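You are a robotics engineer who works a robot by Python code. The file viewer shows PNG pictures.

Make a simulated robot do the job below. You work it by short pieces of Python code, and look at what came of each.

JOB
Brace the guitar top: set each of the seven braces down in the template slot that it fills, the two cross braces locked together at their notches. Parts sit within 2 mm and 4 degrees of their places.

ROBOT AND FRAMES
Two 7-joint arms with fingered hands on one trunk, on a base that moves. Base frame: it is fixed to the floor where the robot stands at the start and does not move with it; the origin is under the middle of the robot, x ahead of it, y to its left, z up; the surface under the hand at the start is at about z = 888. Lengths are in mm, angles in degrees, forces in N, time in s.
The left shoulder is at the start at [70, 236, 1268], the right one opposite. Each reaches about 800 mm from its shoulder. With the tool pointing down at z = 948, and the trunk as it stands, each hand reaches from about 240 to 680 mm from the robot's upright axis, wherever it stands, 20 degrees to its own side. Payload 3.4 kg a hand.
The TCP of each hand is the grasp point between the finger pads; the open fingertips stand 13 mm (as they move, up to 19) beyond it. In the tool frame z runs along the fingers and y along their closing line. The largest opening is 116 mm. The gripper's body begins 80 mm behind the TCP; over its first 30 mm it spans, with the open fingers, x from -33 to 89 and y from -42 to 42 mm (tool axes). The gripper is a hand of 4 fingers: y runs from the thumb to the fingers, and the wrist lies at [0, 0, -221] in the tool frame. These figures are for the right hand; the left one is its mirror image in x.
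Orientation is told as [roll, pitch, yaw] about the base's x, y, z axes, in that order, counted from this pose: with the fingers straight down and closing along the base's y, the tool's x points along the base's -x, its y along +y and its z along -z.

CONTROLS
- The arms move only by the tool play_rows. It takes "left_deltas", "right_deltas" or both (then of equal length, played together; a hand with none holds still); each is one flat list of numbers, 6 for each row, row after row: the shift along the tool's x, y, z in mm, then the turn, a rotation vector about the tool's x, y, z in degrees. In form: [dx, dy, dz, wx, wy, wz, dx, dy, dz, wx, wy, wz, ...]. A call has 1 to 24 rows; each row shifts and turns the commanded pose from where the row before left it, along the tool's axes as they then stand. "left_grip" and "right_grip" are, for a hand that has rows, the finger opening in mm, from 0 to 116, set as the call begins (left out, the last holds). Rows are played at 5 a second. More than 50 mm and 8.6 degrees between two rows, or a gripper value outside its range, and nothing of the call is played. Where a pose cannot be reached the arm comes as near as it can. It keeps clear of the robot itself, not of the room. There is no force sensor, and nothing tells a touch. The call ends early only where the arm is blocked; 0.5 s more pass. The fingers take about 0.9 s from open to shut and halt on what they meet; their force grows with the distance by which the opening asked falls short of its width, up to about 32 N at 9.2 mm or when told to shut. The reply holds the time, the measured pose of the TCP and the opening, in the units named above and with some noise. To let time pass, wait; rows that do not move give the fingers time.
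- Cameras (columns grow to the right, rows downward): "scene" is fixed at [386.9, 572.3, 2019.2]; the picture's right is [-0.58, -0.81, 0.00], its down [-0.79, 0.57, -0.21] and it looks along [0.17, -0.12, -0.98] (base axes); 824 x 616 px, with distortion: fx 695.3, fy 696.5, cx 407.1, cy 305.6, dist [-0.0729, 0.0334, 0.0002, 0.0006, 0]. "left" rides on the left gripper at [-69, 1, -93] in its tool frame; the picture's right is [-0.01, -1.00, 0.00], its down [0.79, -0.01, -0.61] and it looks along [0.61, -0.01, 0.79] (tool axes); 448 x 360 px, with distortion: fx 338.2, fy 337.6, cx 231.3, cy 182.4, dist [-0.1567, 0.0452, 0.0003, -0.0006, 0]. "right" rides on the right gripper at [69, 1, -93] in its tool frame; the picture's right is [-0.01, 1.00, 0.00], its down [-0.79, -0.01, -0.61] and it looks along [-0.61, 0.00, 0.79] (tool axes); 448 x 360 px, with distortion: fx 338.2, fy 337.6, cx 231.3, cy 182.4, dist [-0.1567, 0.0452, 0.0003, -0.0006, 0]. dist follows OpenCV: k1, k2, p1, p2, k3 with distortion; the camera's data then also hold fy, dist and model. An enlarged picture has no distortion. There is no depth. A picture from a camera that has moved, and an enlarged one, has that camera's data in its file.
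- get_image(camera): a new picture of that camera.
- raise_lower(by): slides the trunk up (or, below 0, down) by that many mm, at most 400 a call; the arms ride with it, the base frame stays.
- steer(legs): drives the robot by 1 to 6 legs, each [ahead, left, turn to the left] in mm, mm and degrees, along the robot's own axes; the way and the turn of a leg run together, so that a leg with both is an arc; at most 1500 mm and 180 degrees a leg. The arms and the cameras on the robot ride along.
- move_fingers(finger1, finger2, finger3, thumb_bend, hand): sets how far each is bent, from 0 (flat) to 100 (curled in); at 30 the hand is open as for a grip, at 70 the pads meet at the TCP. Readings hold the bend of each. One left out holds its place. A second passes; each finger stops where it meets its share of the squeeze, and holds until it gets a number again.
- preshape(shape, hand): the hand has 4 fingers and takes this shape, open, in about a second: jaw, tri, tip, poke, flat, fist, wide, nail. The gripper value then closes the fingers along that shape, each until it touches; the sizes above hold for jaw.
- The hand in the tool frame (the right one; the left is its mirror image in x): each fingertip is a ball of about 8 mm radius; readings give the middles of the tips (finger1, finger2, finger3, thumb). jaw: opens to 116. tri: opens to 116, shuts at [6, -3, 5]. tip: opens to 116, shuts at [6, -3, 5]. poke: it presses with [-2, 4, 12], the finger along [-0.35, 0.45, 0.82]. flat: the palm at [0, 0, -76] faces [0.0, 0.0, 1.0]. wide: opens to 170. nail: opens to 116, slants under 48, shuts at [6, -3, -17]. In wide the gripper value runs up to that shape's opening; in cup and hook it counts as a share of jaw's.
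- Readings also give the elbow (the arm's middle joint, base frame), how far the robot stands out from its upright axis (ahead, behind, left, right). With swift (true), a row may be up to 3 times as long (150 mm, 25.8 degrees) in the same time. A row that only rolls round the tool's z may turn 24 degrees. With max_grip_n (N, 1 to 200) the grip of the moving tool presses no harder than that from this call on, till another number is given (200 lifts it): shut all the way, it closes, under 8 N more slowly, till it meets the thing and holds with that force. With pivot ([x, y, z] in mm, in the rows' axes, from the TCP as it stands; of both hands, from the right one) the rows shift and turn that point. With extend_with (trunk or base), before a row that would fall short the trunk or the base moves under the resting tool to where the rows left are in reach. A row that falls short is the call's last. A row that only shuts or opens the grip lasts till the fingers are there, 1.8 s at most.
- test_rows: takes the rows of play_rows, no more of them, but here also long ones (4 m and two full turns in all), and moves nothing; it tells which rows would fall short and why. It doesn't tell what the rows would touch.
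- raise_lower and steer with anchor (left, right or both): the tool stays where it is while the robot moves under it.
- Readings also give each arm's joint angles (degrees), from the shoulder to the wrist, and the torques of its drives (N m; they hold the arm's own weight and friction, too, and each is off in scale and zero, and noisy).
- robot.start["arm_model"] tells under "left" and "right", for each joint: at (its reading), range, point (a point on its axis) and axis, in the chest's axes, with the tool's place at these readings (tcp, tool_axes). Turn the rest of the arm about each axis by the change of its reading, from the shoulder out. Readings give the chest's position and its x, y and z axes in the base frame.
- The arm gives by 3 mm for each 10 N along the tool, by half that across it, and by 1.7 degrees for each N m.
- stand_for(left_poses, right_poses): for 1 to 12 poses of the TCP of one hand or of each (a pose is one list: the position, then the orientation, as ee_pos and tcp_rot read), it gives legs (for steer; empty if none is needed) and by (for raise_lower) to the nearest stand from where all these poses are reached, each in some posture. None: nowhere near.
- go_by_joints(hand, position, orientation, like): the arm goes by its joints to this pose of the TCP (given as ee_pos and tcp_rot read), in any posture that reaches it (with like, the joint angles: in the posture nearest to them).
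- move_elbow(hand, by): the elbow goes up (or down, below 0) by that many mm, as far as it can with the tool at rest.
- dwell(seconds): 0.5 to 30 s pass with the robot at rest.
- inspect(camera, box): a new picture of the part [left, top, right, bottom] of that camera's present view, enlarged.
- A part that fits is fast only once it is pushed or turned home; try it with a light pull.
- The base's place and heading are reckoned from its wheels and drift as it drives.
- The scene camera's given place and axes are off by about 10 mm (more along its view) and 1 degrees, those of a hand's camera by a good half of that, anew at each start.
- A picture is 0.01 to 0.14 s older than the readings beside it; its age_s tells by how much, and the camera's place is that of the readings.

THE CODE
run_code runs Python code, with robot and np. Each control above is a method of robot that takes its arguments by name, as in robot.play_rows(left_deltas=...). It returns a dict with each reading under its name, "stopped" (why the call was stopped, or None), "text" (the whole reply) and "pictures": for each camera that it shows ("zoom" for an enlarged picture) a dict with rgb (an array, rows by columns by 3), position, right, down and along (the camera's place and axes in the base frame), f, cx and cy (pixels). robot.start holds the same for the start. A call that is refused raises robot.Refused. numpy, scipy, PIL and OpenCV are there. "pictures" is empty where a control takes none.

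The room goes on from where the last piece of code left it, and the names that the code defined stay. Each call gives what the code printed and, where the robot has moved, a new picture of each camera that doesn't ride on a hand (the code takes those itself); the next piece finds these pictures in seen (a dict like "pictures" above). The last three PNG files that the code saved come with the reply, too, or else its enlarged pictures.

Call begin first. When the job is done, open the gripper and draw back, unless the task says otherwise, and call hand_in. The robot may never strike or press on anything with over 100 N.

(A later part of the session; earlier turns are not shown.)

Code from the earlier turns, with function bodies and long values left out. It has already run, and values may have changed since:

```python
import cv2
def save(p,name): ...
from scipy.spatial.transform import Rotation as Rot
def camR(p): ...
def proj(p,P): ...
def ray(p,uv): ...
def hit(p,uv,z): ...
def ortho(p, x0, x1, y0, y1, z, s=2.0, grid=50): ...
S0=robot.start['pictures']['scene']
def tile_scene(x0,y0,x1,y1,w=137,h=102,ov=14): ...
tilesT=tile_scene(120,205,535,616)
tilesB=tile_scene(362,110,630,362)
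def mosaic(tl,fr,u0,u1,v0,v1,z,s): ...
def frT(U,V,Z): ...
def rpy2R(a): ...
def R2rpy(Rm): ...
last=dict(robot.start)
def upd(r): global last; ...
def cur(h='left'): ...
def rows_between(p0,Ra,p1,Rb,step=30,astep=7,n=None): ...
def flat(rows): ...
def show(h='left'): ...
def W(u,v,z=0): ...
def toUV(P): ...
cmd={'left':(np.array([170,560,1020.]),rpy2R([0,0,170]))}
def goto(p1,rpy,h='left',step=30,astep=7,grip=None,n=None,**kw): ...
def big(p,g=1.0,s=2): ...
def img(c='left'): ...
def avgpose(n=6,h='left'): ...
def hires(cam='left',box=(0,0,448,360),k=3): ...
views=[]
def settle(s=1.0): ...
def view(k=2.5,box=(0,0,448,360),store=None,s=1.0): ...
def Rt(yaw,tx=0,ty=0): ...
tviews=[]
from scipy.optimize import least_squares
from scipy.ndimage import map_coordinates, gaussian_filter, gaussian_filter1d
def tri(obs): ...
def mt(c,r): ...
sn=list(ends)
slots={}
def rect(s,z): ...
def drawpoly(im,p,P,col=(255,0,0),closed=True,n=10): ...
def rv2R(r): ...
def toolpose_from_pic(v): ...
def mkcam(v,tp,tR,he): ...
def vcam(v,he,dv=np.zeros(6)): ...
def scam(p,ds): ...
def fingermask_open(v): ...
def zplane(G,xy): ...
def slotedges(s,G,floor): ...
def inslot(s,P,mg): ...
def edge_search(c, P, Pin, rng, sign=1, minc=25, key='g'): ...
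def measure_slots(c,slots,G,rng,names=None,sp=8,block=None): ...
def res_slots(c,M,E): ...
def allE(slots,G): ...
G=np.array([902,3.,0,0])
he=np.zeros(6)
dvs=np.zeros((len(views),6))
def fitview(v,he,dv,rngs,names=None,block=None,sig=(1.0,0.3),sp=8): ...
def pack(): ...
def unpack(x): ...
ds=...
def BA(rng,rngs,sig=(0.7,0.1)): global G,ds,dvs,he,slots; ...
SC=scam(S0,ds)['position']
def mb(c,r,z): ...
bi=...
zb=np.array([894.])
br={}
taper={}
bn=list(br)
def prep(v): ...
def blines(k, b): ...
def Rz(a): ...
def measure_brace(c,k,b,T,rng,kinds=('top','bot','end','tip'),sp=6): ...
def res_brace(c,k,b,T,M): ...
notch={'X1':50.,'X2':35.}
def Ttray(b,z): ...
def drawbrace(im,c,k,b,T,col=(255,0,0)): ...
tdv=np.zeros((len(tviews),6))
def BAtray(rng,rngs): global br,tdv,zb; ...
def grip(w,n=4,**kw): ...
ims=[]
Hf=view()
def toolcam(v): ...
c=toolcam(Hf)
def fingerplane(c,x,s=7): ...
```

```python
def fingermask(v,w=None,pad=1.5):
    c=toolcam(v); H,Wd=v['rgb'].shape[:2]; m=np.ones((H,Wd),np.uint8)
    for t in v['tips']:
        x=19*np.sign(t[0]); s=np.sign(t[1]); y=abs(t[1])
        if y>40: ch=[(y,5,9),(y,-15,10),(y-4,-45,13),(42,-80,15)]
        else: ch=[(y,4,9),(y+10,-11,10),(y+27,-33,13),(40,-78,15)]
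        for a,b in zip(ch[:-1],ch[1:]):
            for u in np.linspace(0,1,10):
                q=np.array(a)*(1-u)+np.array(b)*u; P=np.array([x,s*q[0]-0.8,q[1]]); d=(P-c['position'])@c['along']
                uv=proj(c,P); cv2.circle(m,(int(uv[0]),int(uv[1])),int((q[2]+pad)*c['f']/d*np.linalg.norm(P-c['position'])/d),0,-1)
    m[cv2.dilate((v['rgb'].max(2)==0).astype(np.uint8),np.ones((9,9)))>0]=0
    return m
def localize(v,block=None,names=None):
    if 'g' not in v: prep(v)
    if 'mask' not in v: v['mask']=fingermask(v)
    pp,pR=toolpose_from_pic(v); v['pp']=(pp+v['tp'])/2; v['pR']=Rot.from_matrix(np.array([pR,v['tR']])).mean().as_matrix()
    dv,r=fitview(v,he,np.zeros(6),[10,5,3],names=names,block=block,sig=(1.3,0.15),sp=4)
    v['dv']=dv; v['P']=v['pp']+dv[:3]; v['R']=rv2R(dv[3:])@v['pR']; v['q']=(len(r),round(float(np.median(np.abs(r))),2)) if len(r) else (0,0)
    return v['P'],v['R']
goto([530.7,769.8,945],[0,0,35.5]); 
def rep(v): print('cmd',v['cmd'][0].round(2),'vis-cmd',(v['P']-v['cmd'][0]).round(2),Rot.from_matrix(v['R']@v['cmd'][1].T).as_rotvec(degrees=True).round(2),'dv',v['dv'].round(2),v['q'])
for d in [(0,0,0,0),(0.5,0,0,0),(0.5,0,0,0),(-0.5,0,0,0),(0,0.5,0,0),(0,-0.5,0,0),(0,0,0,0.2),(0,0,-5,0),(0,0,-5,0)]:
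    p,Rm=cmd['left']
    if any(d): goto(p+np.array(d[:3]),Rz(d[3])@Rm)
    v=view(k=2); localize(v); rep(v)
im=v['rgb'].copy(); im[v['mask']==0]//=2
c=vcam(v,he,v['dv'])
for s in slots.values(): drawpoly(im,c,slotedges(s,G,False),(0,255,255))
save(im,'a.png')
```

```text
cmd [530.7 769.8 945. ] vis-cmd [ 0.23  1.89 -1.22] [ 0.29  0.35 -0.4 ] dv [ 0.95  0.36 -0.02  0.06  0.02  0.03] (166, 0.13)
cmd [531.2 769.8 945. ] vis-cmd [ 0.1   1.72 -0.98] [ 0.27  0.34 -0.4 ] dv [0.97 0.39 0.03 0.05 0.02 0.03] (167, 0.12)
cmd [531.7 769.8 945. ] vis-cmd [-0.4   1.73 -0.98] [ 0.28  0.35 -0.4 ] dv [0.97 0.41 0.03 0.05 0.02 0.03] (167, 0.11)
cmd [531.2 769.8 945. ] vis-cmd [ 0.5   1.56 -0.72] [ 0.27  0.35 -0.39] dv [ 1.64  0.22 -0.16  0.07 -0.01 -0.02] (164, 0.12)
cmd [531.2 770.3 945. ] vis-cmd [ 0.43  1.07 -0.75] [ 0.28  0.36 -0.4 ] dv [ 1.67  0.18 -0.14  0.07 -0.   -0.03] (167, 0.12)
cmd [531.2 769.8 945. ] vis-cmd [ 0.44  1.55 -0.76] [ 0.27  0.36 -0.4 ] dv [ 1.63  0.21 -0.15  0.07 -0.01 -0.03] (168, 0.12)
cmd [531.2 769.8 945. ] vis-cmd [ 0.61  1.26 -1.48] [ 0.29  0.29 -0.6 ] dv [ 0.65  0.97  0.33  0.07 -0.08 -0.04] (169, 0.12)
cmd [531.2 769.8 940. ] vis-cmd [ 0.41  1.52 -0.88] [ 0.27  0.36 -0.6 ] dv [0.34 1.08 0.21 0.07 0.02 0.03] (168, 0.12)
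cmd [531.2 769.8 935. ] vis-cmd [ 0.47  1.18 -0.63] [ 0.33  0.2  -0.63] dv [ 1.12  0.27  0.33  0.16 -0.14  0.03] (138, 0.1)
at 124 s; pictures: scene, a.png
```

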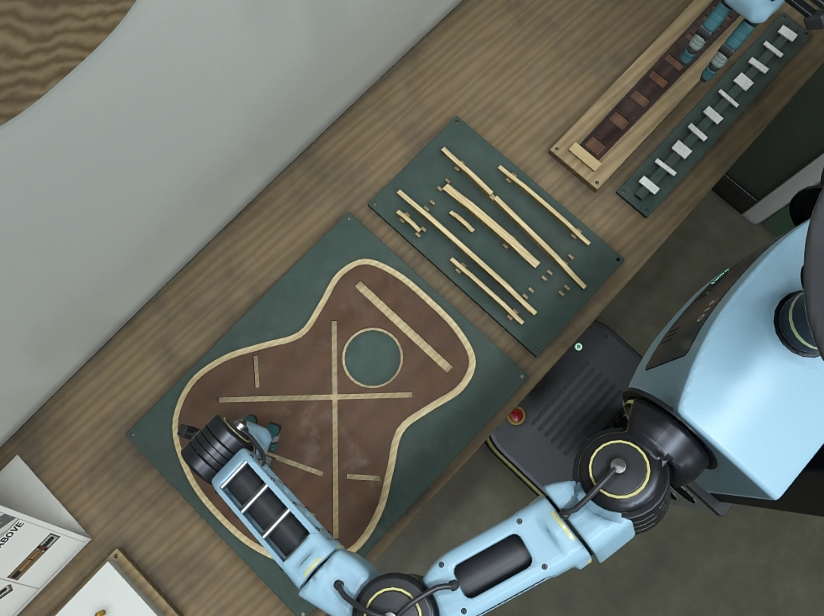

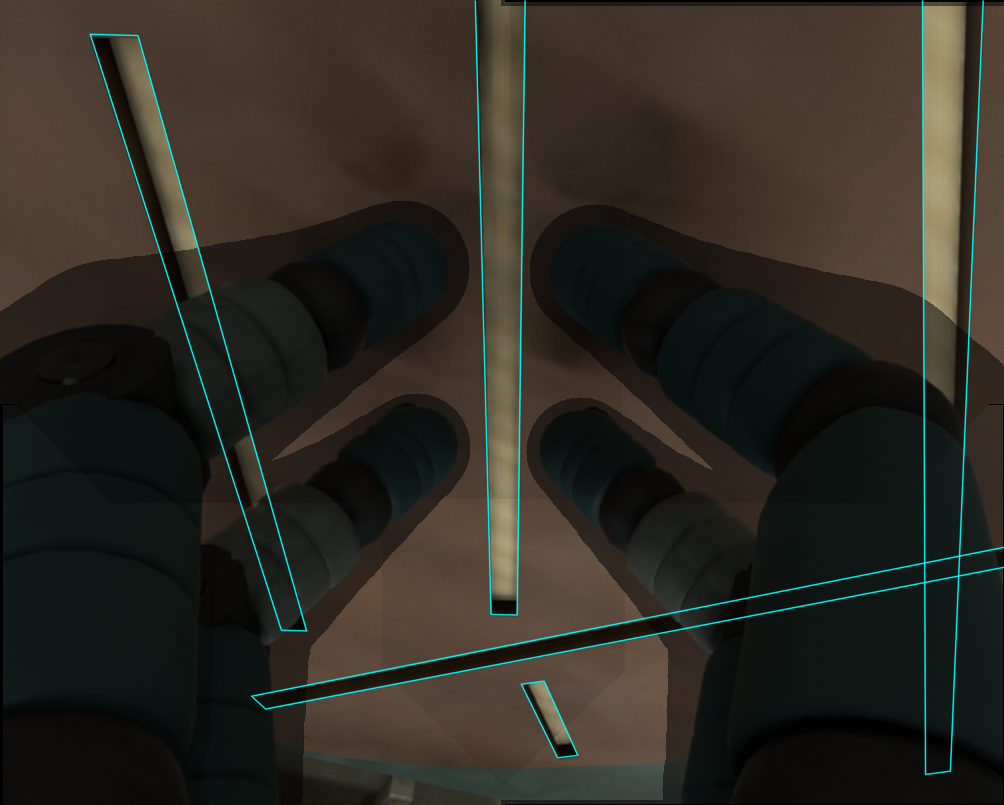

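```python
tT=[scam(p,ds) for p in tilesT]
s_=4; U0,U1,V0,V1=430,880,240,790
mT=mosaic(tT,frT,U0,U1,V0,V1,G[0],s_)
f_=mT.astype(int); brown=((f_[...,0]>f_[...,1]+6)&(f_[...,1]<115)&(f_[...,0]>45)).astype(np.uint8)
brown=cv2.morphologyEx(brown,cv2.MORPH_OPEN,np.ones((5,5)))
n,lab,st,_=cv2.connectedComponentsWithStats(brown); lab0=lab[int((U1-640)*s_),int((V1-590)*s_)]
cs,hi=cv2.findContours((lab==lab0).astype(np.uint8),cv2.RETR_CCOMP,cv2.CHAIN_APPROX_NONE)
cs=sorted(cs,key=cv2.contourArea,reverse=True); print([cv2.contourArea(c)/16 for c in cs[:4]])
def resample(P,d):
    Q=np.vstack([P,P[:1]]); s=np.r_[0,np.cumsum(np.linalg.norm(np.diff(Q,axis=0),axis=1))]; t=np.linspace(0,s[-1],int(s[-1]/d),endpoint=False)
    return np.stack([np.interp(t,s,Q[:,i]) for i in range(P.shape[1])],-1)
def edge_pts(c,P,Nin,rng,minc=25):
    # per-point search along the projected normal; Nin points to the bright side
    T=np.c_[-Nin[:,1],Nin[:,0],np.zeros(len(P))]
    uv=proj(c,P); t=proj(c,P+0.5*T)-uv; t/=np.linalg.norm(t,axis=1)[:,None]; n=np.c_[-t[:,1],t[:,0]]
    n*=np.sign(((proj(c,P+0.5*Nin)-uv)*n).sum(1))[:,None]
    ss=np.arange(-rng-3,rng+3.01,0.5); S=uv[:,None]+ss[None,:,None]*n[:,None]; H,Wd=c['g'].shape
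    ok=(S[...,0].min(1)>3)&(S[...,0].max(1)<Wd-4)&(S[...,1].min(1)>3)&(S[...,1].max(1)<H-4)&((P-c['position'])@c['along']>30)
    out=np.full((len(P),2),np.nan); idx=np.where(ok)[0]
    if not len(idx): return out
    S=S[ok]; pr=sum(map_coordinates(c['g'],[(S+k*t[ok][:,None])[...,1],(S+k*t[ok][:,None])[...,0]],order=1) for k in(-1.5,0,1.5))/3
    mk=map_coordinates(c['mask'],[S[...,1],S[...,0]],order=0).min(1)>0
    gr=np.gradient(pr,axis=1); I=gr[:,6:-6].argmax(1)+6
    for j,(ii,g_,p_) in enumerate(zip(I,gr,pr)):
        if not mk[j] or p_[ii+5]-p_[ii-5]<minc or ii==6 or ii==len(ss)-7: continue
        den=g_[ii-1]-2*g_[ii]+g_[ii+1]; o=0.5*(g_[ii-1]-g_[ii+1])/den if den<0 else 0
        out[idx[j]]=uv[idx[j]]+(ss[ii]+0.5*o)*n[idx[j]]
    return out
def normals(P,sgn):
    T=np.roll(P,-2,0)-np.roll(P,2,0); T/=np.linalg.norm(T,axis=1)[:,None]; N=np.c_[T[:,1],-T[:,0],np.zeros(len(P))]
    if ((P-P.mean(0))[:,:2]*N[:,:2]).sum()*sgn<0: N=-N
    return N
CP=[];CN=[]
for c_,sgn in((cs[0],1),(cs[1],-1)):
    q=c_[:,0].astype(float); P=frT(U1-(q[:,1]+.5)/s_,V1-(q[:,0]+.5)/s_,np.zeros(len(q)))[:,:2]
    P=gaussian_filter1d(resample(P,0.7),3,axis=0,mode='wrap')
    for rng in(6,3):
        N=normals(P,sgn); P3=np.c_[P,zplane(G,P)]; wall=((SC-P3)*N).sum(1)>0; P3[wall,2]-=G[1]
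        acc=np.zeros(len(P));cnt=np.zeros(len(P))
        for c in tT:
            uv=edge_pts(c,P3,N,rng); ok=~np.isnan(uv[:,0])
            if ok.any(): acc[ok]+=((hit(c,uv[ok],P3[ok,2])-P3[ok])*N[ok]).sum(1); cnt[ok]+=1
        P=gaussian_filter1d(P+N[:,:2]*(acc/np.maximum(cnt,1))[:,None],1.0,axis=0,mode='wrap'); print(len(P),(cnt>0).mean(),np.std(acc/np.maximum(cnt,1)))
    CP.append(np.c_[P,zplane(G,P)][cnt>0][::4]); CN.append(normals(P,sgn)[cnt>0][::4])
CW=np.r_[np.full(len(CP[0]),9.),np.full(len(CP[1]),3.5)]
CP=np.vstack(CP);CN=np.vstack(CN)
def measure_cont(c,rng):
    P=CP.copy(); d=c['position']-P; dn=(d*CN).sum(1); wall=dn>0; P[wall,2]-=G[1]
    ok=wall|(-dn/d[:,2]*G[1]<CW-2.0); ok&=np.linalg.norm(d,axis=1)<330
    P=P[ok];N=CN[ok]; uv=edge_pts(c,P,N,rng); k=~np.isnan(uv[:,0]); uv=uv[k]
    return P[k],np.c_[-N[k,1],N[k,0],np.zeros(k.sum())],np.c_[(uv[:,0]-c['cx'])/c['f'],(uv[:,1]-c['cy'])/c['f'],np.ones(len(uv))]
def res_cont(c,M):
    P,T,n=M; Rm=camR(c); l=np.cross((P-c['position'])@Rm.T,T@Rm.T); return (n*l).sum(1)/np.hypot(l[:,0],l[:,1])*c['f']
for i,v in enumerate(views):
    c=vcam(v,he,dvs[i]); r=res_cont(c,measure_cont(c,4)); print(i,len(r),np.median(r).round(2) if len(r) else '',np.median(np.abs(r)).round(2) if len(r) else '')
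# small near slot again
for rng in(12,6,3):
    cs_=[vcam(v,he,dvs[i]) for i,v in enumerate(views)]+tT; Ms=[measure_slots(c,slots,G,rng,['SN'],sp=3) for c in cs_]
    slots['SN']=least_squares(lambda s:np.concatenate([res_slots(c,M,allE({'SN':s},G)) for c,M in zip(cs_,Ms)]+[(s-slots['SN'])/5]),slots['SN'],loss='soft_l1',f_scale=0.5).x; print(slots['SN'].round(2),sum(len(m[3]) for M in Ms for m in M if m[1]==1),sum(len(m[3]) for M in Ms for m in M if m[1]==3))
```

```text
[128939.09375, 7783.09375, 5696.25, 2929.125]
2178 1.0 0.12179249747089584
2178 1.0 0.010495739368597023
477 1.0 0.22960569622106997
477 1.0 0.015428300197987369
0 150 -0.01 0.09
1 106 0.07 0.12
2 66 -0.79 0.79
3 136 -0.08 0.2
4 109 -0.26 0.26
5 142 -0.12 0.2
6 205 -0.3 0.31
7 190 0.01 0.28
8 209 0.06 0.18
9 123 -0.3 0.31
10 63 -0.06 0.06
11 37 -0.19 0.19
12 57 0.14 0.14
13 165 -0.01 0.12
[405.89 660.44  51.45  52.57   7.85] 15 2
[406.04 660.63  51.44  52.09   7.85] 19 1
[406.01 660.59  51.44  52.18   7.85] 19 3
at 124 s; pictures: none, as the robot has not moved
```

```python
def strip(tl,s,z,hl,hw=10,sc=12,x0=0):
    a=np.radians(s[2])
    fr=lambda U,V,Z: np.stack([s[0]-V*np.cos(a)-U*np.sin(a),s[1]-V*np.sin(a)+U*np.cos(a),Z],-1)
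    return mosaic(tl,fr,-hw,hw,-x0-hl,-x0+hl,z,sc)
ims=[]
for k,tl in(('SN',tT),('SN',[vcam(views[2],he,dvs[2])]),('SN',[vcam(views[11],he,dvs[11])]),('SF',tT),('SF',[vcam(views[4],he,dvs[4])])):
    im=strip(tl,slots[k],G[0],36,7,14); L_,w_=slots[k][3:5]
    for x in(-L_/2,L_/2): im[::4,int((36+x)*14)]=(0,255,255)
    for y in(-w_/2,w_/2): im[int((7+y)*14),::4]=(0,255,255)
    ims.append(im)
save(np.vstack(ims),'a.png')
```

```text
at 124 s; pictures: a.png
```

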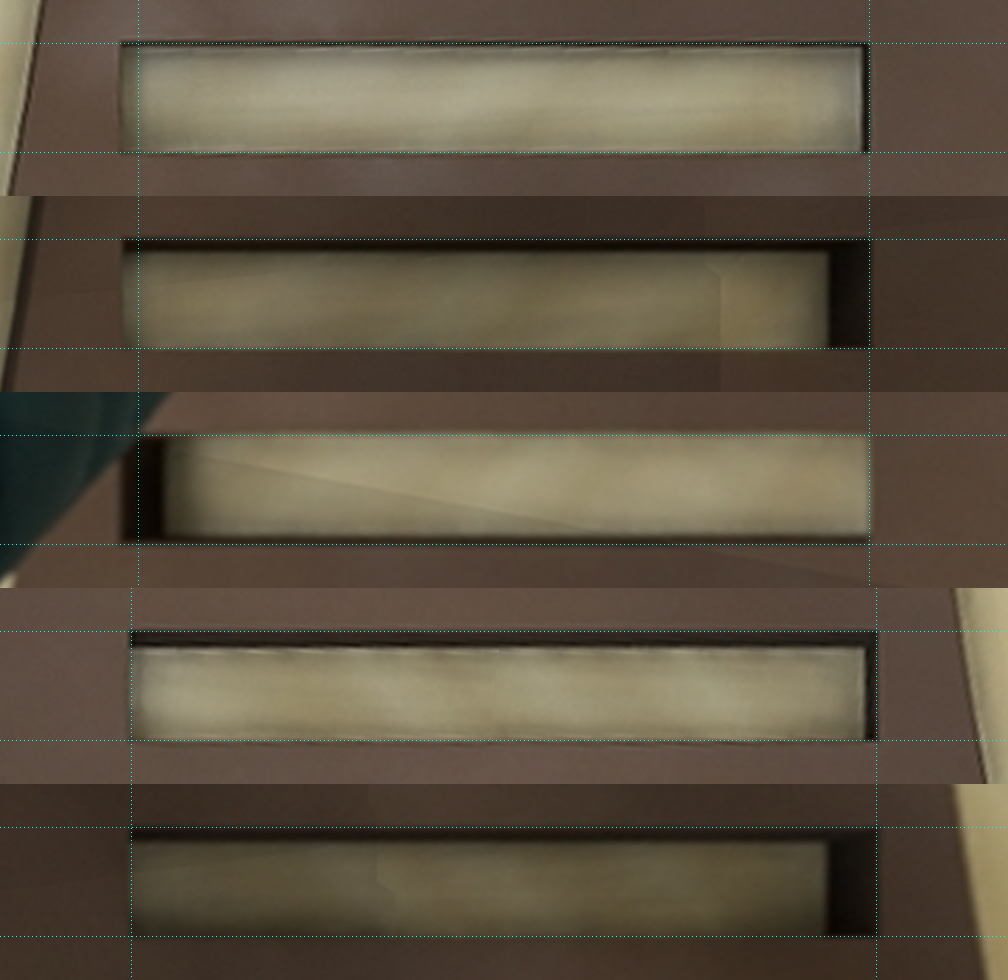

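```python
a=np.radians(slots['SN'][2]); slots['SN'][:2]-=0.62*np.array([np.cos(a),np.sin(a)]); slots['SN'][3]=53.4
ZB=890.1
for k in bn: br[k][5]-=ZB-zb[0]; br[k][6]-=ZB-zb[0]
intray=list(bn); placed={}   # placed: brace -> (R,p); 
freeslots=list(sn)
TB_={k:Ttray(br[k],ZB) for k in bn}   # world poses of resting braces
def boxmask(m,c,k,T,pad=1.5):
    b=br[k]; L_,w,h=b[3:6]; xs=np.linspace(-L_/2-pad,L_/2+pad,16)
    for x0,x1 in zip(xs[:-1],xs[1:]):
        P=np.array([[x,y,z] for x in(x0,x1) for y in(-w/2-pad,w/2+pad) for z in(0,h+pad)])@T[0].T+T[1]
        if ((P-c['position'])@c['along']).min()<25: continue
        cv2.fillConvexPoly(m,cv2.convexHull(np.clip(proj(c,P),-5000,5000).astype(np.int32)),0)
def localize(v,held=None,skip=(),rngs=(10,5,3)):
    # held: (name,(R,p) in tool frame)
    prep(v); m0=fingermask(v)
    if held: boxmask(m0,toolcam(v),held[0],held[1],1.0)
    pp,pR=toolpose_from_pic(v); v['pp']=(pp+v['tp'])/2; v['pR']=Rot.from_matrix(np.array([pR,v['tR']])).mean().as_matrix()
    dv=np.zeros(6); E=allE(slots,G); ks=[k for k in TB_ if k not in skip]
    for rng in rngs:
        v['mask']=m0; c=vcam(v,he,dv)
        Mb={k:measure_brace(c,k,br[k],TB_[k],rng,kinds=('top','end','tip','bot') if k in intray else('top','end','tip'),sp=4) for k in ks if np.linalg.norm(TB_[k][1]-c['position'])<400}
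        m1=m0.copy()
        for k in ks: boxmask(m1,c,k,TB_[k],0.5)
        c['mask']=m1
        near=c['position'][1]>380
        Ms=measure_slots(c,slots,G,rng,freeslots,sp=4) if freeslots and near else []
        Mc=measure_cont(c,rng)
        def f(d):
            c=vcam(v,he,d); return np.concatenate([res_slots(c,Ms,E),res_cont(c,Mc)]+[res_brace(c,k,br[k],TB_[k],M) for k,M in Mb.items()]+[d[:3]/1.5,d[3:]/0.18])
        s=least_squares(f,dv,loss='cauchy',f_scale=max(0.6,rng/4)); dv=s.x
    r=s.fun[:-6]; v['dv']=dv; v['P']=v['pp']+dv[:3]; v['R']=rv2R(dv[3:])@v['pR']; v['q']=(len(r),round(float(np.median(np.abs(r))),2) if len(r) else 0)
    v['sd']=np.sqrt(np.diag(np.linalg.inv(s.jac.T@s.jac)))*0.3
    return v['P'],v['R']
def overlay(v,held=None):
    c=vcam(v,he,v['dv']); im=(255*(v['rgb']/255.)**0.75).astype(np.uint8)
    for k in freeslots: drawpoly(im,c,slotedges(slots[k],G,False),(0,255,255))
    for k,T in TB_.items():
        if held is None or k!=held[0]: drawbrace(im,c,k,br[k],T)
    if held: drawbrace(im,toolcam(v),held[0],br[held[0]],held[1],(0,255,0))
    return im
FY=-0.8; FZ=4.2
def grasp_pose(k,hc,xo=0,flip=False):
    Rb,pb=TB_[k]; Rt_=Rb@(np.diag([1.,-1,-1]) if flip else np.diag([-1.,1,-1]))
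    return pb+Rb@np.array([xo,0,hc])-Rt_@np.array([0,FY,FZ]),Rt_
bias=np.zeros(6)
def aim(P,Rm,**kw): return goto(P+bias[:3],rv2R(bias[3:])@Rm,**kw)
def err(v,P,Rm): return np.r_[v['P']-P,Rot.from_matrix(v['R']@Rm.T).as_rotvec(degrees=True)]
def toolerr(e,Rm): return np.r_[Rm.T@e[:3],Rm.T@e[3:]].round(2)
UP=np.array([0,0,1.])
def come(P,Rm,up=10,dyaw=1.5,**kw):
    aim(P+UP*(up+4),Rz(dyaw)@Rm,**kw); aim(P+UP*up,Rm,n=2); aim(P,Rm,step=3.5)
goto([530,700,990],[0,0,20]); goto([600,400,990],[0,0,11]); 
Pg,Rg=grasp_pose('TA',12); print(Pg)
goto(Pg+UP*70,Rg,grip=18); show()
come(Pg+UP*16,Rg); v=view(); localize(v); e=err(v,Pg+UP*16,Rg); print(toolerr(e,Rg),v['q'],v['dv'].round(2),v['sd'].round(2)); save(overlay(v),'a.png')
```

```text
LARGE ERR [-1.8 -2.9 -2.9] t: 127.5
left_ee_pos: [598.2, 397.1, 987.1]
left_tcp_rot: [0.6, 0.2, 11.0]
left_gripper_width: 16.1
left_shape: jaw
left_bend: [64.0, 65.0, 65.0, 65.0]
left_fingertips: [[-19.0, 15.4, 4.5], [18.8, 16.0, 3.6], [19.1, -15.8, 4.3], [-18.3, -15.7, 4.4]]
left_joint angles: [70.9, 46.8, -79.7, 112.4, -103.6, 91.9, -25.7]
left_joint torques: [8.87, 0.52, 5.16, 1.87, -0.14, -0.13, -0.05]
left_elbow: [398.7, 622.4, 1207.8]
right_ee_pos: [594.6, -102.5, 1188.6]
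right_tcp_rot: [0.3, -0.1, 10.9]
right_gripper_width: 116.2
right_shape: jaw
right_bend: [30.0, 30.0, 30.0, 30.0]
right_fingertips: [[18.8, 66.4, 4.6], [-18.7, 66.3, 5.2], [-19.2, -65.5, 5.2], [18.9, -66.3, 4.8]]
right_joint angles: [109.5, 87.4, -80.6, 127.5, -70.7, 111.7, 133.9]
right_joint torques: [5.08, -1.37, 4.64, -0.8, -0.09, -0.16, -0.19]
right_elbow: [408.5, -314.2, 1290.1]
left joints allow a turn about the tool's z of: [140.0, -200.0]
trunk travel left (down, up): [-779.0, 161.0]
robot x, y, heading: [206.2, 165.2, 10.7]
stands out: [523.0, 263.0, 481.0, 574.0]
chest position: [210.7, 162.8, 1270.6]
chest axes: [[0.9821, 0.1883, -0.0022], [-0.1883, 0.9821, 0.0008], [0.0023, -0.0004, 1.0]]
[599.11266158 149.52943597 906.3       ]
LARGE ERR [-3.61266158 -3.92943597 -2.4       ] t: 129.9
left_ee_pos: [595.5, 145.6, 973.9]
left_tcp_rot: [0.5, 0.2, 11.0]
left_gripper_width: 17.9
left_shape: jaw
left_bend: [64.0, 64.0, 64.0, 64.0]
left_fingertips: [[-19.2, 17.1, 4.8], [19.1, 17.1, 3.8], [19.7, -17.3, 3.8], [-18.8, -16.7, 5.4]]
left_joint angles: [71.4, 0.6, -85.3, 88.3, -108.8, 94.1, -3.6]
left_joint torques: [9.38, -2.18, 4.93, 2.56, -0.15, -0.13, -0.06]
left_elbow: [491.5, 432.9, 1187.2]
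right_ee_pos: [594.6, -102.0, 1188.7]
right_tcp_rot: [0.3, -0.1, 10.9]
right_gripper_width: 116.2
right_shape: jaw
right_bend: [30.0, 30.0, 30.0, 30.0]
right_fingertips: [[18.8, 66.4, 4.6], [-18.7, 66.3, 5.2], [-19.2, -65.5, 5.2], [18.9, -66.3, 4.8]]
right_joint angles: [109.5, 87.1, -80.5, 127.5, -70.6, 111.7, 134.2]
right_joint torques: [4.75, -1.4, 4.58, -1.1, -0.18, -0.16, -0.19]
right_elbow: [407.4, -315.8, 1288.5]
left joints allow a turn about the tool's z of: [170.0, -190.0]
trunk travel left (down, up): [-779.0, 161.0]
robot x, y, heading: [206.2, 165.2, 10.7]
stands out: [474.0, 263.0, 288.0, 574.0]
chest position: [210.9, 162.3, 1270.6]
chest axes: [[0.9821, 0.1883, -0.0023], [-0.1883, 0.9821, 0.0012], [0.0025, -0.0008, 1.0]]
left [595.5, 145.6, 973.9] [0.5, 0.2, 11.0] w 17.9 j [71.4, 0.6, -85.3, 88.3, -108.8, 94.1, -3.6] elbow [491.5, 432.9, 1187.2] t 129.9
LARGE ERR [-3.71266158 -2.32943597 -2.1       ] t: 131.5
left_ee_pos: [595.4, 147.2, 934.2]
left_tcp_rot: [0.3, 0.1, 12.5]
left_gripper_width: 17.9
left_shape: jaw
left_bend: [64.0, 64.0, 64.0, 64.0]
left_fingertips: [[-19.2, 17.1, 4.8], [19.1, 17.1, 3.8], [19.7, -17.3, 3.8], [-18.8, -16.7, 5.4]]
left_joint angles: [68.2, 1.2, -88.7, 86.8, -111.9, 89.8, -3.0]
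left_joint torques: [9.92, -2.37, 4.97, 2.81, -0.06, 0.03, -0.08]
left_elbow: [485.4, 432.1, 1171.5]
right_ee_pos: [594.7, -102.8, 1188.5]
right_tcp_rot: [0.3, -0.1, 10.9]
right_gripper_width: 116.2
right_shape: jaw
right_bend: [30.0, 30.0, 30.0, 30.0]
right_fingertips: [[18.8, 66.4, 4.6], [-18.7, 66.3, 5.2], [-19.2, -65.5, 5.2], [18.9, -66.3, 4.8]]
right_joint angles: [109.5, 87.2, -80.5, 127.5, -70.6, 111.7, 134.1]
right_joint torques: [4.94, -1.65, 4.59, -0.86, -0.09, -0.15, -0.13]
right_elbow: [408.7, -316.0, 1288.8]
left joints allow a turn about the tool's z of: [170.0, -190.0]
trunk travel left (down, up): [-779.0, 161.0]
robot x, y, heading: [206.2, 165.2, 10.7]
stands out: [474.0, 263.0, 289.0, 575.0]
chest position: [210.1, 161.4, 1269.6]
chest axes: [[0.9821, 0.1883, -0.0022], [-0.1883, 0.9821, 0.0017], [0.0025, -0.0013, 1.0]]
LARGE ERR [-5.11266158 -1.22943597 -1.2       ] t: 132.2
left_ee_pos: [594.0, 148.3, 931.1]
left_tcp_rot: [0.5, 0.1, 10.7]
left_gripper_width: 17.9
left_shape: jaw
left_bend: [64.0, 64.0, 64.0, 64.0]
left_fingertips: [[-19.2, 17.1, 4.8], [19.1, 17.1, 3.8], [19.7, -17.3, 3.8], [-18.8, -16.7, 5.4]]
left_joint angles: [68.0, 1.1, -89.1, 86.4, -111.9, 89.4, -4.8]
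left_joint torques: [9.22, -2.22, 4.62, 2.51, -0.11, -0.1, -0.09]
left_elbow: [485.6, 433.2, 1168.5]
right_ee_pos: [594.7, -102.8, 1188.5]
right_tcp_rot: [0.3, -0.1, 10.9]
right_gripper_width: 116.2
right_shape: jaw
right_bend: [30.0, 30.0, 30.0, 30.0]
right_fingertips: [[18.8, 66.4, 4.6], [-18.7, 66.3, 5.2], [-19.2, -65.5, 5.2], [18.9, -66.3, 4.8]]
right_joint angles: [109.5, 87.2, -80.5, 127.5, -70.6, 111.7, 134.1]
right_joint torques: [4.97, -1.99, 4.57, -0.89, -0.11, -0.15, -0.16]
right_elbow: [408.7, -316.0, 1288.8]
left joints allow a turn about the tool's z of: [170.0, -200.0]
trunk travel left (down, up): [-779.0, 161.0]
robot x, y, heading: [206.2, 165.2, 10.7]
stands out: [474.0, 263.0, 289.0, 575.0]
chest position: [210.1, 161.5, 1269.5]
chest axes: [[0.9821, 0.1883, -0.0022], [-0.1883, 0.9821, 0.0017], [0.0025, -0.0012, 1.0]]
LARGE ERR [-2.81266158 -1.42943597 -2.7       ] t: 133.1
left_ee_pos: [596.3, 148.1, 919.6]
left_tcp_rot: [0.4, 0.1, 10.7]
left_gripper_width: 17.9
left_shape: jaw
left_bend: [64.0, 64.0, 64.0, 64.0]
left_fingertips: [[-19.2, 17.1, 4.8], [19.1, 17.1, 3.8], [19.7, -17.3, 3.8], [-18.8, -16.7, 5.4]]
left_joint angles: [67.3, 0.9, -89.9, 85.2, -112.6, 88.3, -5.3]
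left_joint torques: [9.23, -3.62, 4.56, 2.31, -0.19, -0.09, -0.09]
left_elbow: [485.8, 429.7, 1165.5]
right_ee_pos: [594.6, -102.7, 1188.5]
right_tcp_rot: [0.3, -0.1, 10.9]
right_gripper_width: 116.2
right_shape: jaw
right_bend: [30.0, 30.0, 30.0, 30.0]
right_fingertips: [[18.8, 66.4, 4.6], [-18.7, 66.3, 5.2], [-19.2, -65.5, 5.2], [18.9, -66.3, 4.8]]
right_joint angles: [109.5, 87.2, -80.5, 127.5, -70.6, 111.7, 134.1]
right_joint torques: [4.82, -1.76, 4.56, -0.96, -0.12, -0.16, -0.16]
right_elbow: [408.7, -316.0, 1288.8]
left joints allow a turn about the tool's z of: [170.0, -200.0]
trunk travel left (down, up): [-779.0, 161.0]
robot x, y, heading: [206.2, 165.2, 10.7]
stands out: [474.0, 263.0, 288.0, 575.0]
chest position: [210.1, 161.5, 1269.6]
chest axes: [[0.9821, 0.1883, -0.0022], [-0.1883, 0.9821, 0.0016], [0.0024, -0.0012, 1.0]]
[ 4.06  0.44  2.37 -0.63  0.08  0.3 ] (93, 0.25) [-1.06  0.21 -0.29  0.17  0.06  0.03] [0.11 0.02 0.05 0.03 0.03 0.01]
at 134 s; pictures: scene, a.png
```

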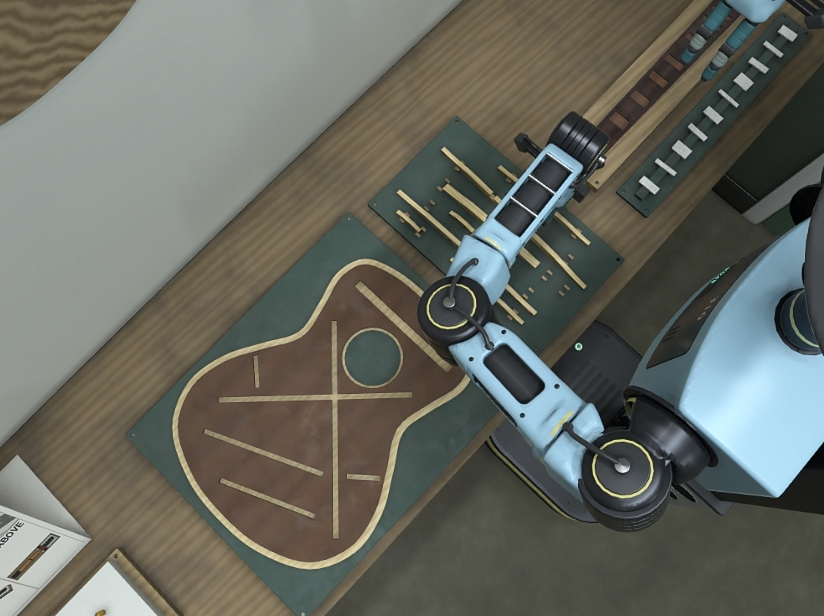

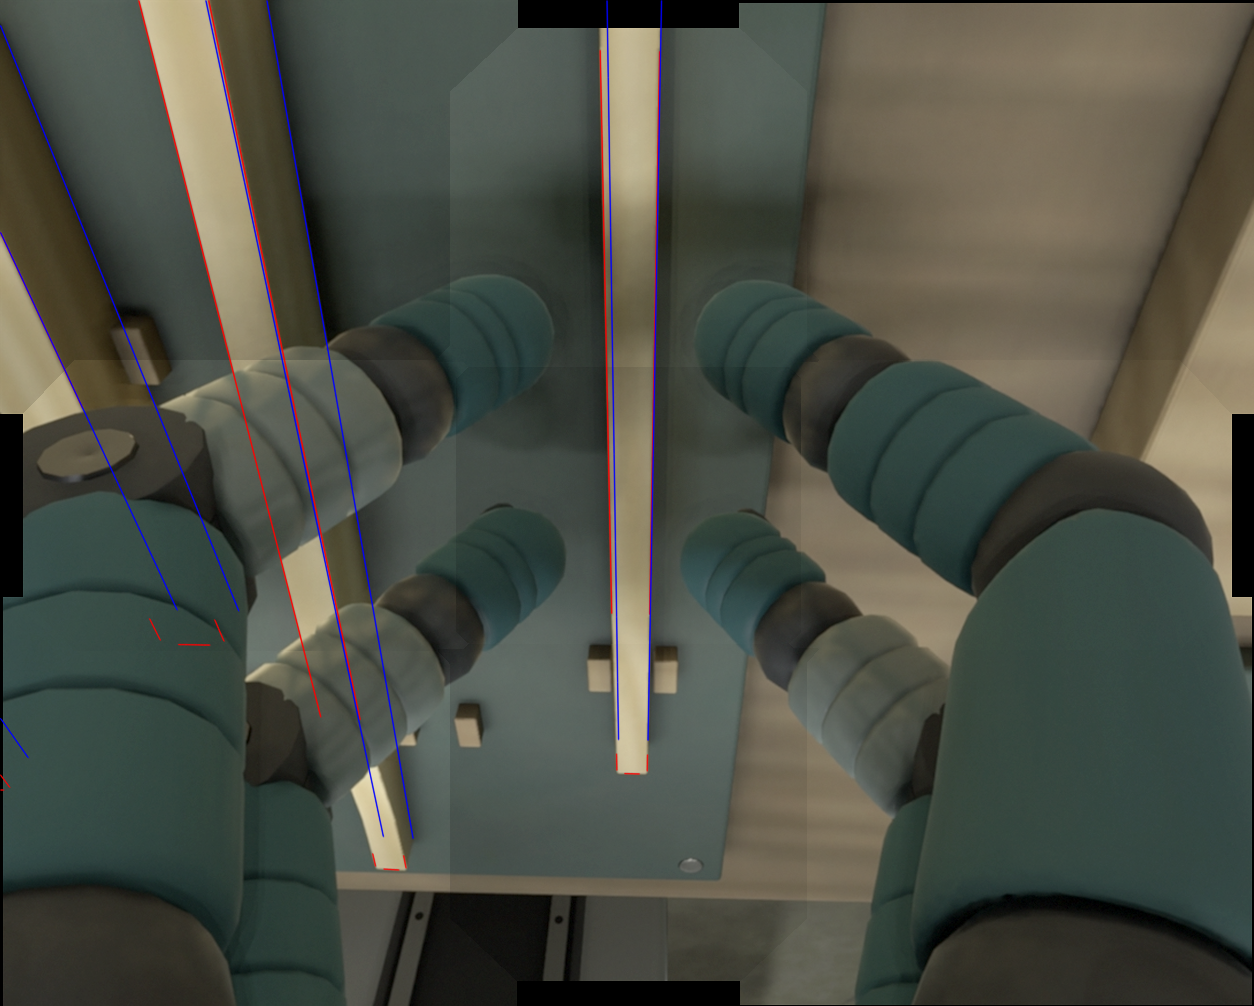

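```python
def goto(p1,rpy,h='left',step=30,astep=7,grip=None,n=None,**kw):
    p0,Ra=cmd[h]; p1=np.array(p1,float); Rb=rpy2R(rpy) if np.ndim(rpy)==1 else rpy
    rows=rows_between(p0,Ra,p1,Rb,step,astep,n)
    for i in range(0,len(rows),24):
        a={h+'_deltas':flat(rows[i:i+24])}
        if grip is not None: a[h+'_grip']=float(grip)
        r=upd(robot.play_rows(**a,**kw))
        if r['stopped']: 
            print(r['text']); cmd[h]=cur(h); raise RuntimeError('stopped')
    cmd[h]=(p1,Rb)
    e=np.array(r[h+'_ee_pos'])-p1
    if np.linalg.norm(e)>5: print('LARGE ERR',e.round(1))
    return r
def sync(v=None): cmd['left']=cur() if v is None else (v['P'].copy(),v['R'].copy())
def come(P,Rm,up=8,dyaw=1.5,**kw):
    goto(P+UP*(up+4),Rz(dyaw)@Rm,step=10,**kw); goto(P+UP*up,Rm,n=2); goto(P,Rm,step=3)
def look(P,Rm,held=None,skip=(),k=2.5,tag=''):
    v=view(k=k); localize(v,held,skip); e=err(v,P,Rm); print(tag,'err(tool)',toolerr(e,Rm),v['q'],'dv',v['dv'].round(2),'sd',v['sd'][:3].round(2)); sync(v); v['e']=toolerr(e,Rm); return v
sync(v); come(Pg+UP*14,Rg); v=look(Pg+UP*14,Rg)
if np.abs(v['e'][:3]).max()<1.5:
    goto(Pg+UP*1,Rg,step=3); v=look(Pg,Rg)
save(overlay(v),'a.png'); show()
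```

```text
err(tool) [-0.22  1.47 -0.47  0.17 -0.09 -0.1 ] (96, 0.21) dv [-0.86  0.45 -0.53  0.21 -0.01 -0.15] sd [0.1  0.02 0.04]
 err(tool) [ 0.72 -0.76  0.13  0.08  0.01  0.43] (81, 0.28) dv [-0.77  0.11 -0.2   0.19  0.02 -0.14] sd [0.14 0.03 0.06]
left [599.4, 147.3, 906.9] [-0.2, 0.1, 10.8] w 17.9 j [66.3, 0.8, -90.9, 83.7, -113.5, 85.9, -6.4] elbow [484.7, 431.2, 1158.8] t 140.0
at 140 s; pictures: scene, a.png
```

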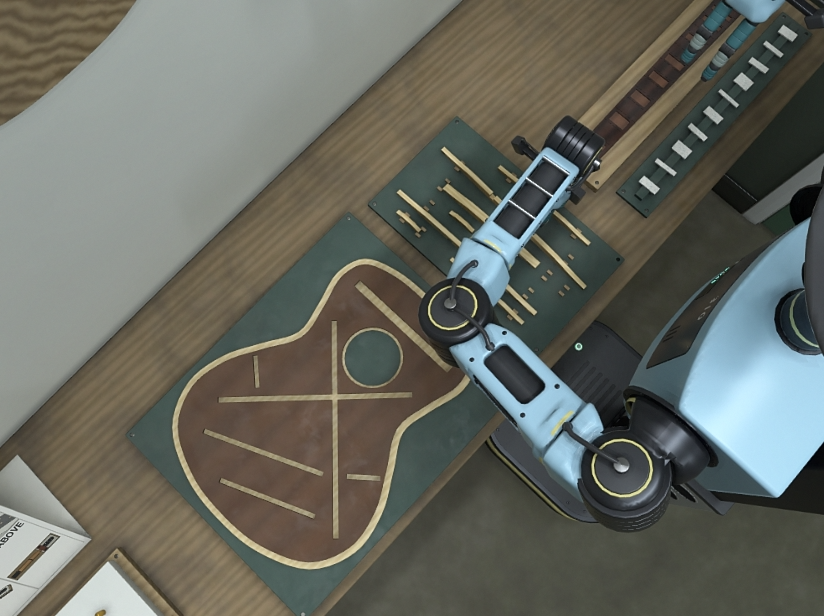

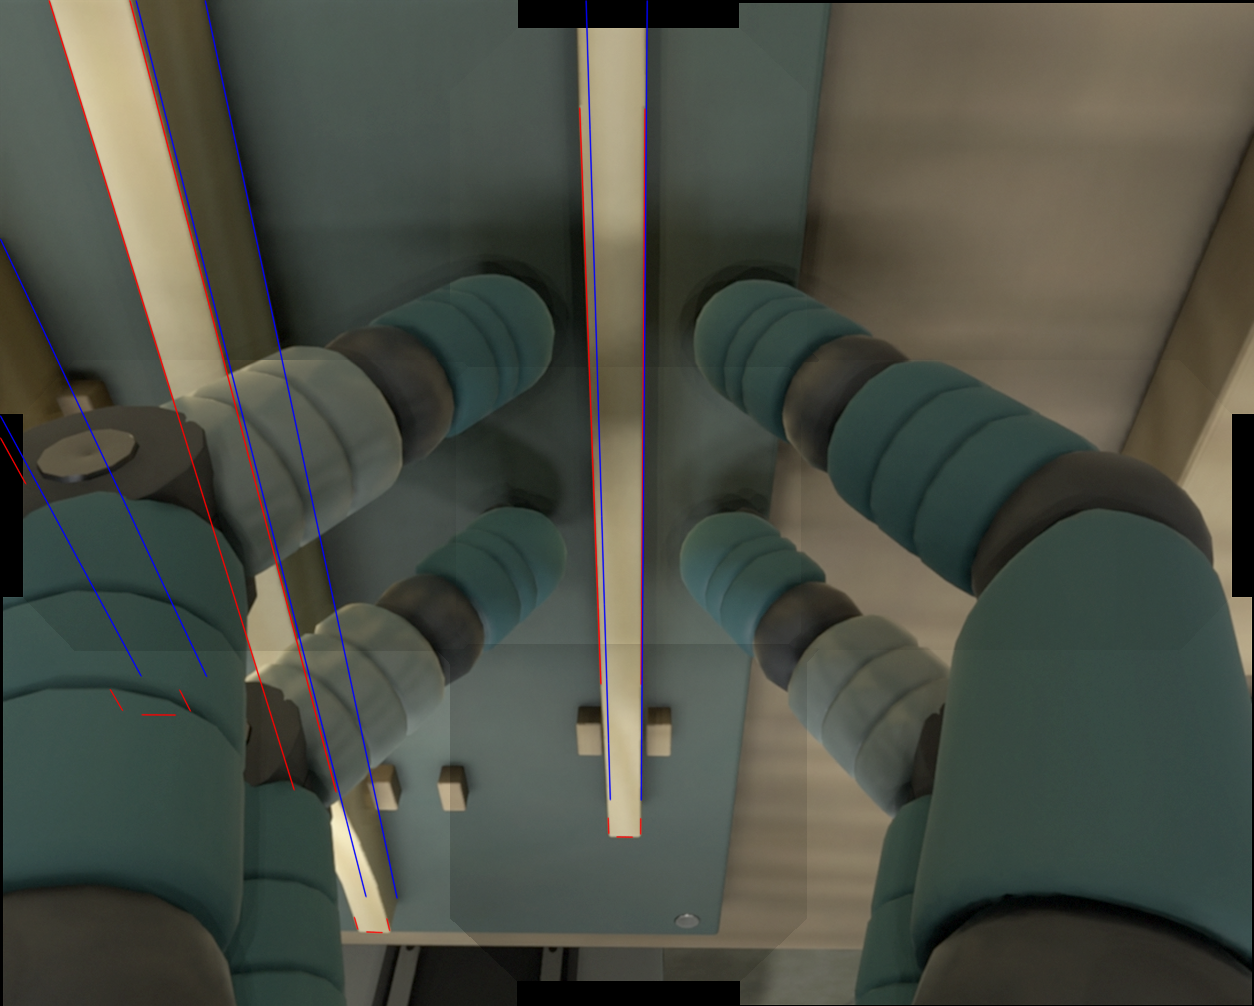

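```python
AM=robot.start['arm_model']['left']
def jac(q):
    Rm=np.eye(3);t=np.zeros(3);ax=[];pt=[]
    for i in range(7):
        a=Rm@np.array(AM['axis'][i]);a/=np.linalg.norm(a);p=Rm@np.array(AM['point'][i])+t;ax.append(a);pt.append(p)
        Ri=rv2R(a*(q[i]-AM['at'][i]));Rm=Ri@Rm;t=Ri@(t-p)+p
    tcp=Rm@np.array(AM['tcp'])+t; Cx=np.array(last['chest axes']).T
    return np.array([np.r_[Cx@np.cross(a,tcp-p)*np.pi/180,Cx@a] for a,p in zip(ax,pt)]).T
def preoffset(Rm,L=100,seed=0):
    J=jac(last['left_joint angles']); Ji=np.linalg.pinv(J); rs=np.random.RandomState(seed)
    D=np.c_[rs.uniform(-12,12,(20000,2)),rs.uniform(8,16,20000),rs.uniform(-1.5,1.5,(20000,2)),rs.uniform(-2.5,2.5,20000)]
    dq=np.abs(D@Ji.T)/np.array([1,1,1,1,1.3,1.3,1.6]); i=dq.min(1).argmax()
    return D[i],(Ji@D[i]).round(2)
def come2(P,Rm,D,verbose=False,**kw):
    goto(P+D[:3],rv2R(D[3:])@Rm,step=6,**kw); j0=np.array(last['left_joint angles'])
    goto(P,Rm,n=5)
    if verbose: print('dq',(j0-np.array(last['left_joint angles'])).round(1))
goto(Pg+UP*16,Rg,step=5)
D,dq=preoffset(Rg); print(D.round(1),dq)
for i in range(4):
    come2(Pg+UP*14,Rg,D,True); v=look(Pg+UP*14,Rg,k=2)
r=upd(robot.raise_lower(by=-5)); v=look(Pg+UP*9,Rg,k=2); print(last['trunk travel left (down, up)'],last['chest position'])
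r=upd(robot.raise_lower(by=5)); v=look(Pg+UP*14,Rg,k=2); print(last['trunk travel left (down, up)'],last['chest position'])
```

```text
[11.6 -9.7 15.   0.8  1.5 -0.5] [ 1.68 -3.74  1.69 -5.53  2.78  2.28 -2.89]
dq [ 1.6 -3.8  1.7 -5.6  2.4  2.3 -2.8]
 err(tool) [-0.68 -0.93 -0.   -0.12  0.24 -0.12] (94, 0.18) dv [-0.92  0.61 -0.74  0.2   0.05 -0.07] sd [0.13 0.03 0.05]
dq [ 1.6 -3.7  1.7 -5.6  2.4  2.3 -2.9]
 err(tool) [ 0.17  0.09  0.22  0.17 -0.08 -0.13] (96, 0.18) dv [-0.79  0.02 -0.75  0.22  0.02 -0.06] sd [0.12 0.03 0.05]
dq [ 1.7 -3.7  1.8 -5.4  2.4  2.4 -2.7]
 err(tool) [-0.83  0.8   0.63 -0.04  0.13 -0.04] (93, 0.15) dv [-0.34 -0.42 -0.61  0.23  0.01 -0.11] sd [0.12 0.03 0.05]
dq [ 2.5 -3.9  0.8 -5.7  3.5  1.8 -2.4]
 err(tool) [ 0.62  0.06 -1.01  0.12  0.02 -0.  ] (95, 0.17) dv [-1.12  0.19 -0.98  0.13 -0.01 -0.11] sd [0.13 0.03 0.05]
 err(tool) [ 0.56  0.31 -1.59  0.12  0.02  0.  ] (88, 0.16) dv [-0.86  0.28 -0.88  0.12 -0.02 -0.19] sd [0.13 0.03 0.05]
[-774.0, 166.0] [209.7, 160.5, 1267.2]
 err(tool) [ 0.15  0.01 -0.94  0.11  0.02 -0.01] (94, 0.16) dv [-1.45 -0.19 -0.12  0.13 -0.01 -0.13] sd [0.13 0.03 0.05]
[-779.0, 161.0] [211.8, 160.9, 1271.2]
at 159 s; pictures: scene, 555_zoom.png, 556_zoom.png, 557_zoom.png
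```

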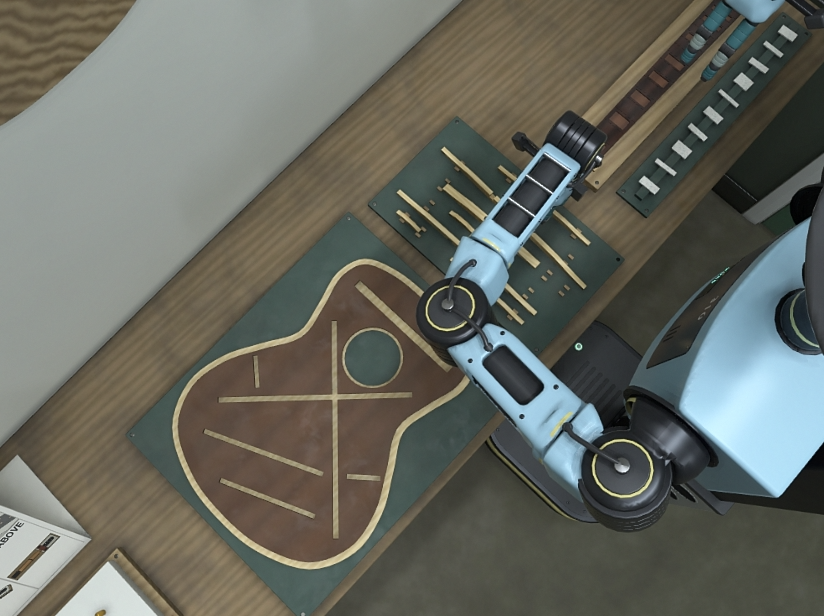

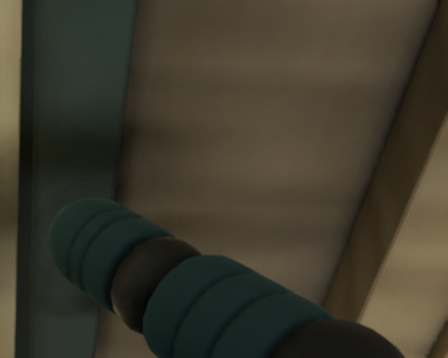

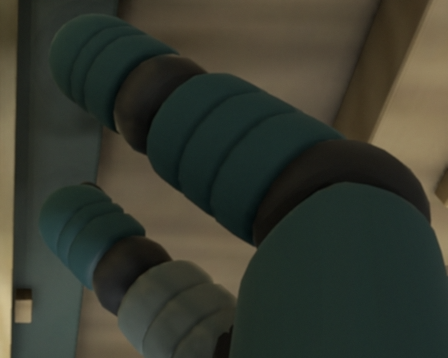

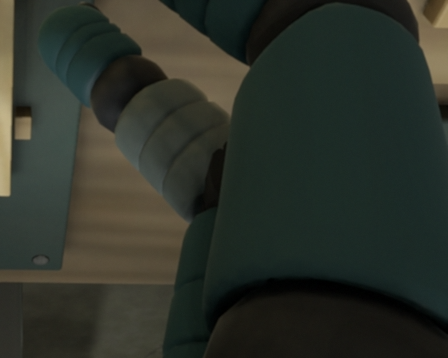

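```python
def trunk(by):
    r=upd(robot.raise_lower(by=float(by))); p,Rm=cmd['left']; cmd['left']=(p+UP*by,Rm); return r
trunk(-14.6); v=look(Pg,Rg,k=2)
if abs(v['e'][1])<1 and abs(v['e'][2])<1.2:
    grip(10,4); r=grip(0,8,max_grip_n=14); print(r['left_gripper_width'],r['left_fingertips'],r['left_bend'])
    v=look(Pg,Rg); save(overlay(v),'a.png')
```

```text
err(tool) [ 0.17  0.09 -0.97  0.12  0.02  0.01] (80, 0.17) dv [-0.6  -0.46 -0.7   0.1  -0.03 -0.14] sd [0.14 0.03 0.05]
10.8 [[-18.9, 7.9, 2.9], [19.6, 8.2, 2.2], [18.7, -9.3, 2.1], [-18.6, -9.3, 2.8]] [70.0, 70.0, 70.0, 67.0]
 err(tool) [-1.02  0.06 -0.32 -0.28  0.78 -0.69] (51, 0.18) dv [ 0.5  -0.3  -1.42  0.35  0.77  0.54] sd [0.34 0.07 0.05]
at 166 s; pictures: scene, a.png
```

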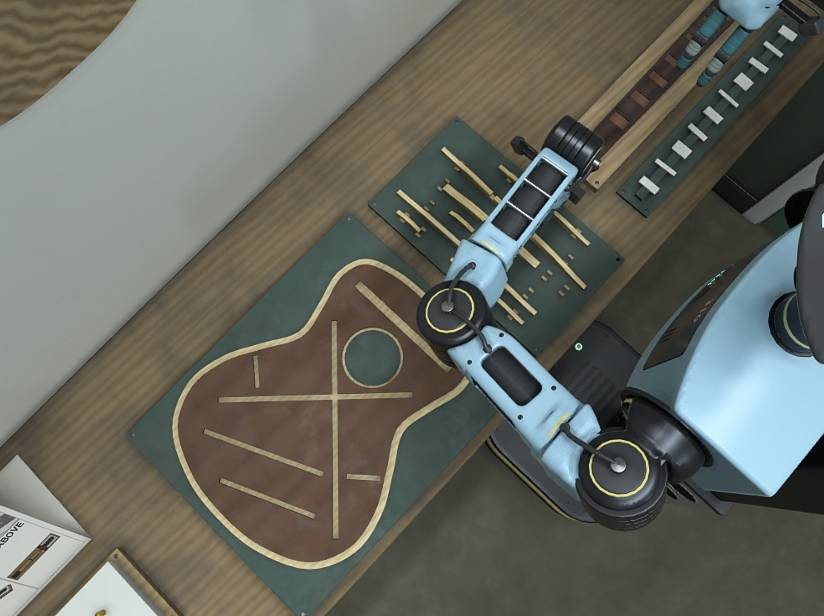

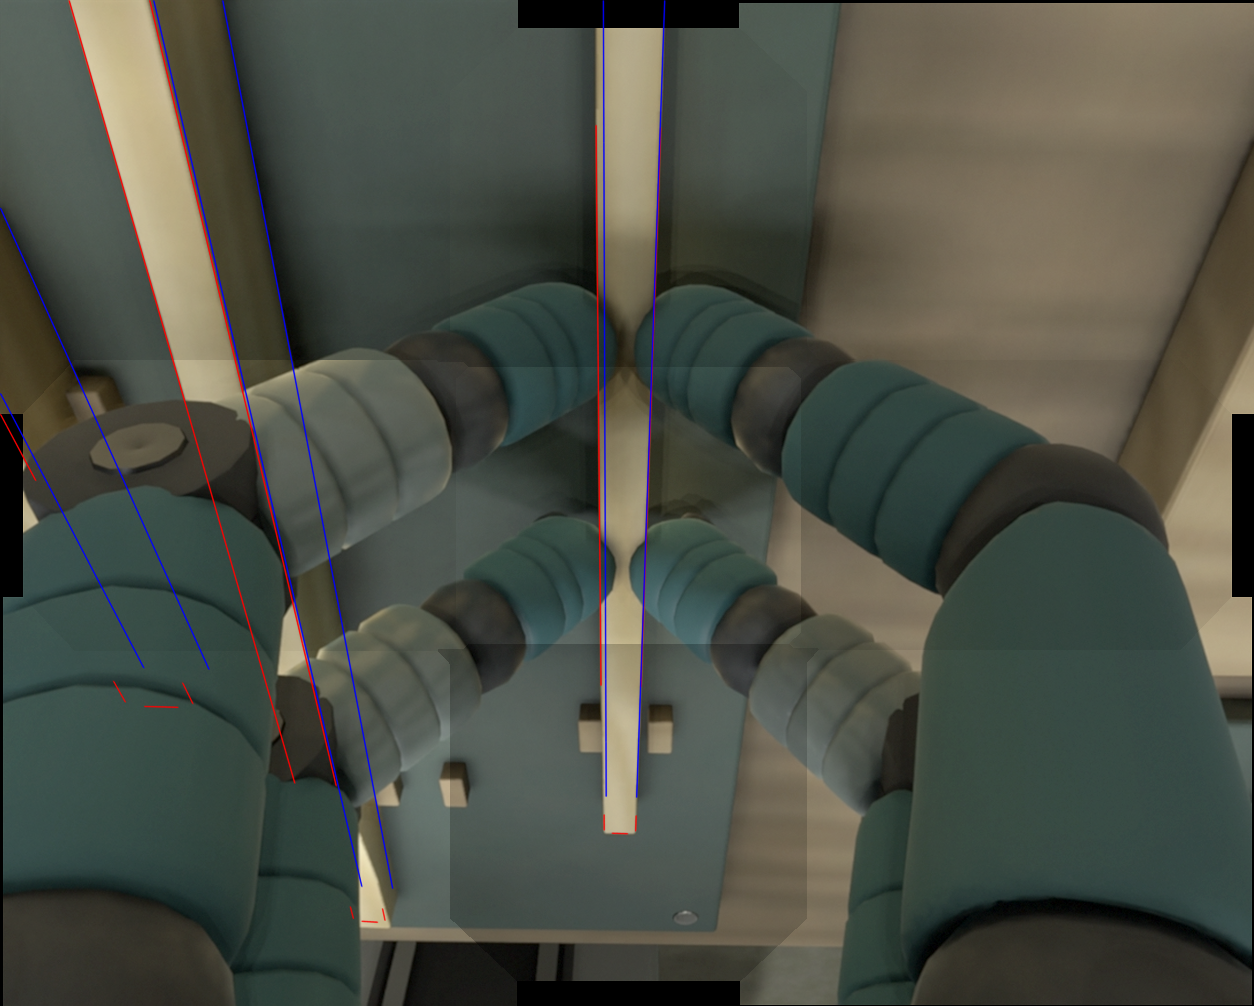

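```python
r=grip(15,6); print(r['left_gripper_width'],r['left_fingertips'],r['left_bend'])
v=look(Pg,Rg); save(overlay(v),'a.png')
```

```text
14.9 [[-18.7, 11.0, 2.7], [18.9, 10.2, 2.1], [18.9, -11.5, 2.2], [-19.0, -11.7, 3.2]] [69.0, 69.0, 69.0, 66.0]
 err(tool) [-0.94  0.05 -0.23 -0.33  0.74 -0.71] (56, 0.16) dv [ 0.45 -0.29 -1.44  0.41  0.76  0.57] sd [0.33 0.06 0.05]
at 168 s; pictures: scene, a.png
```

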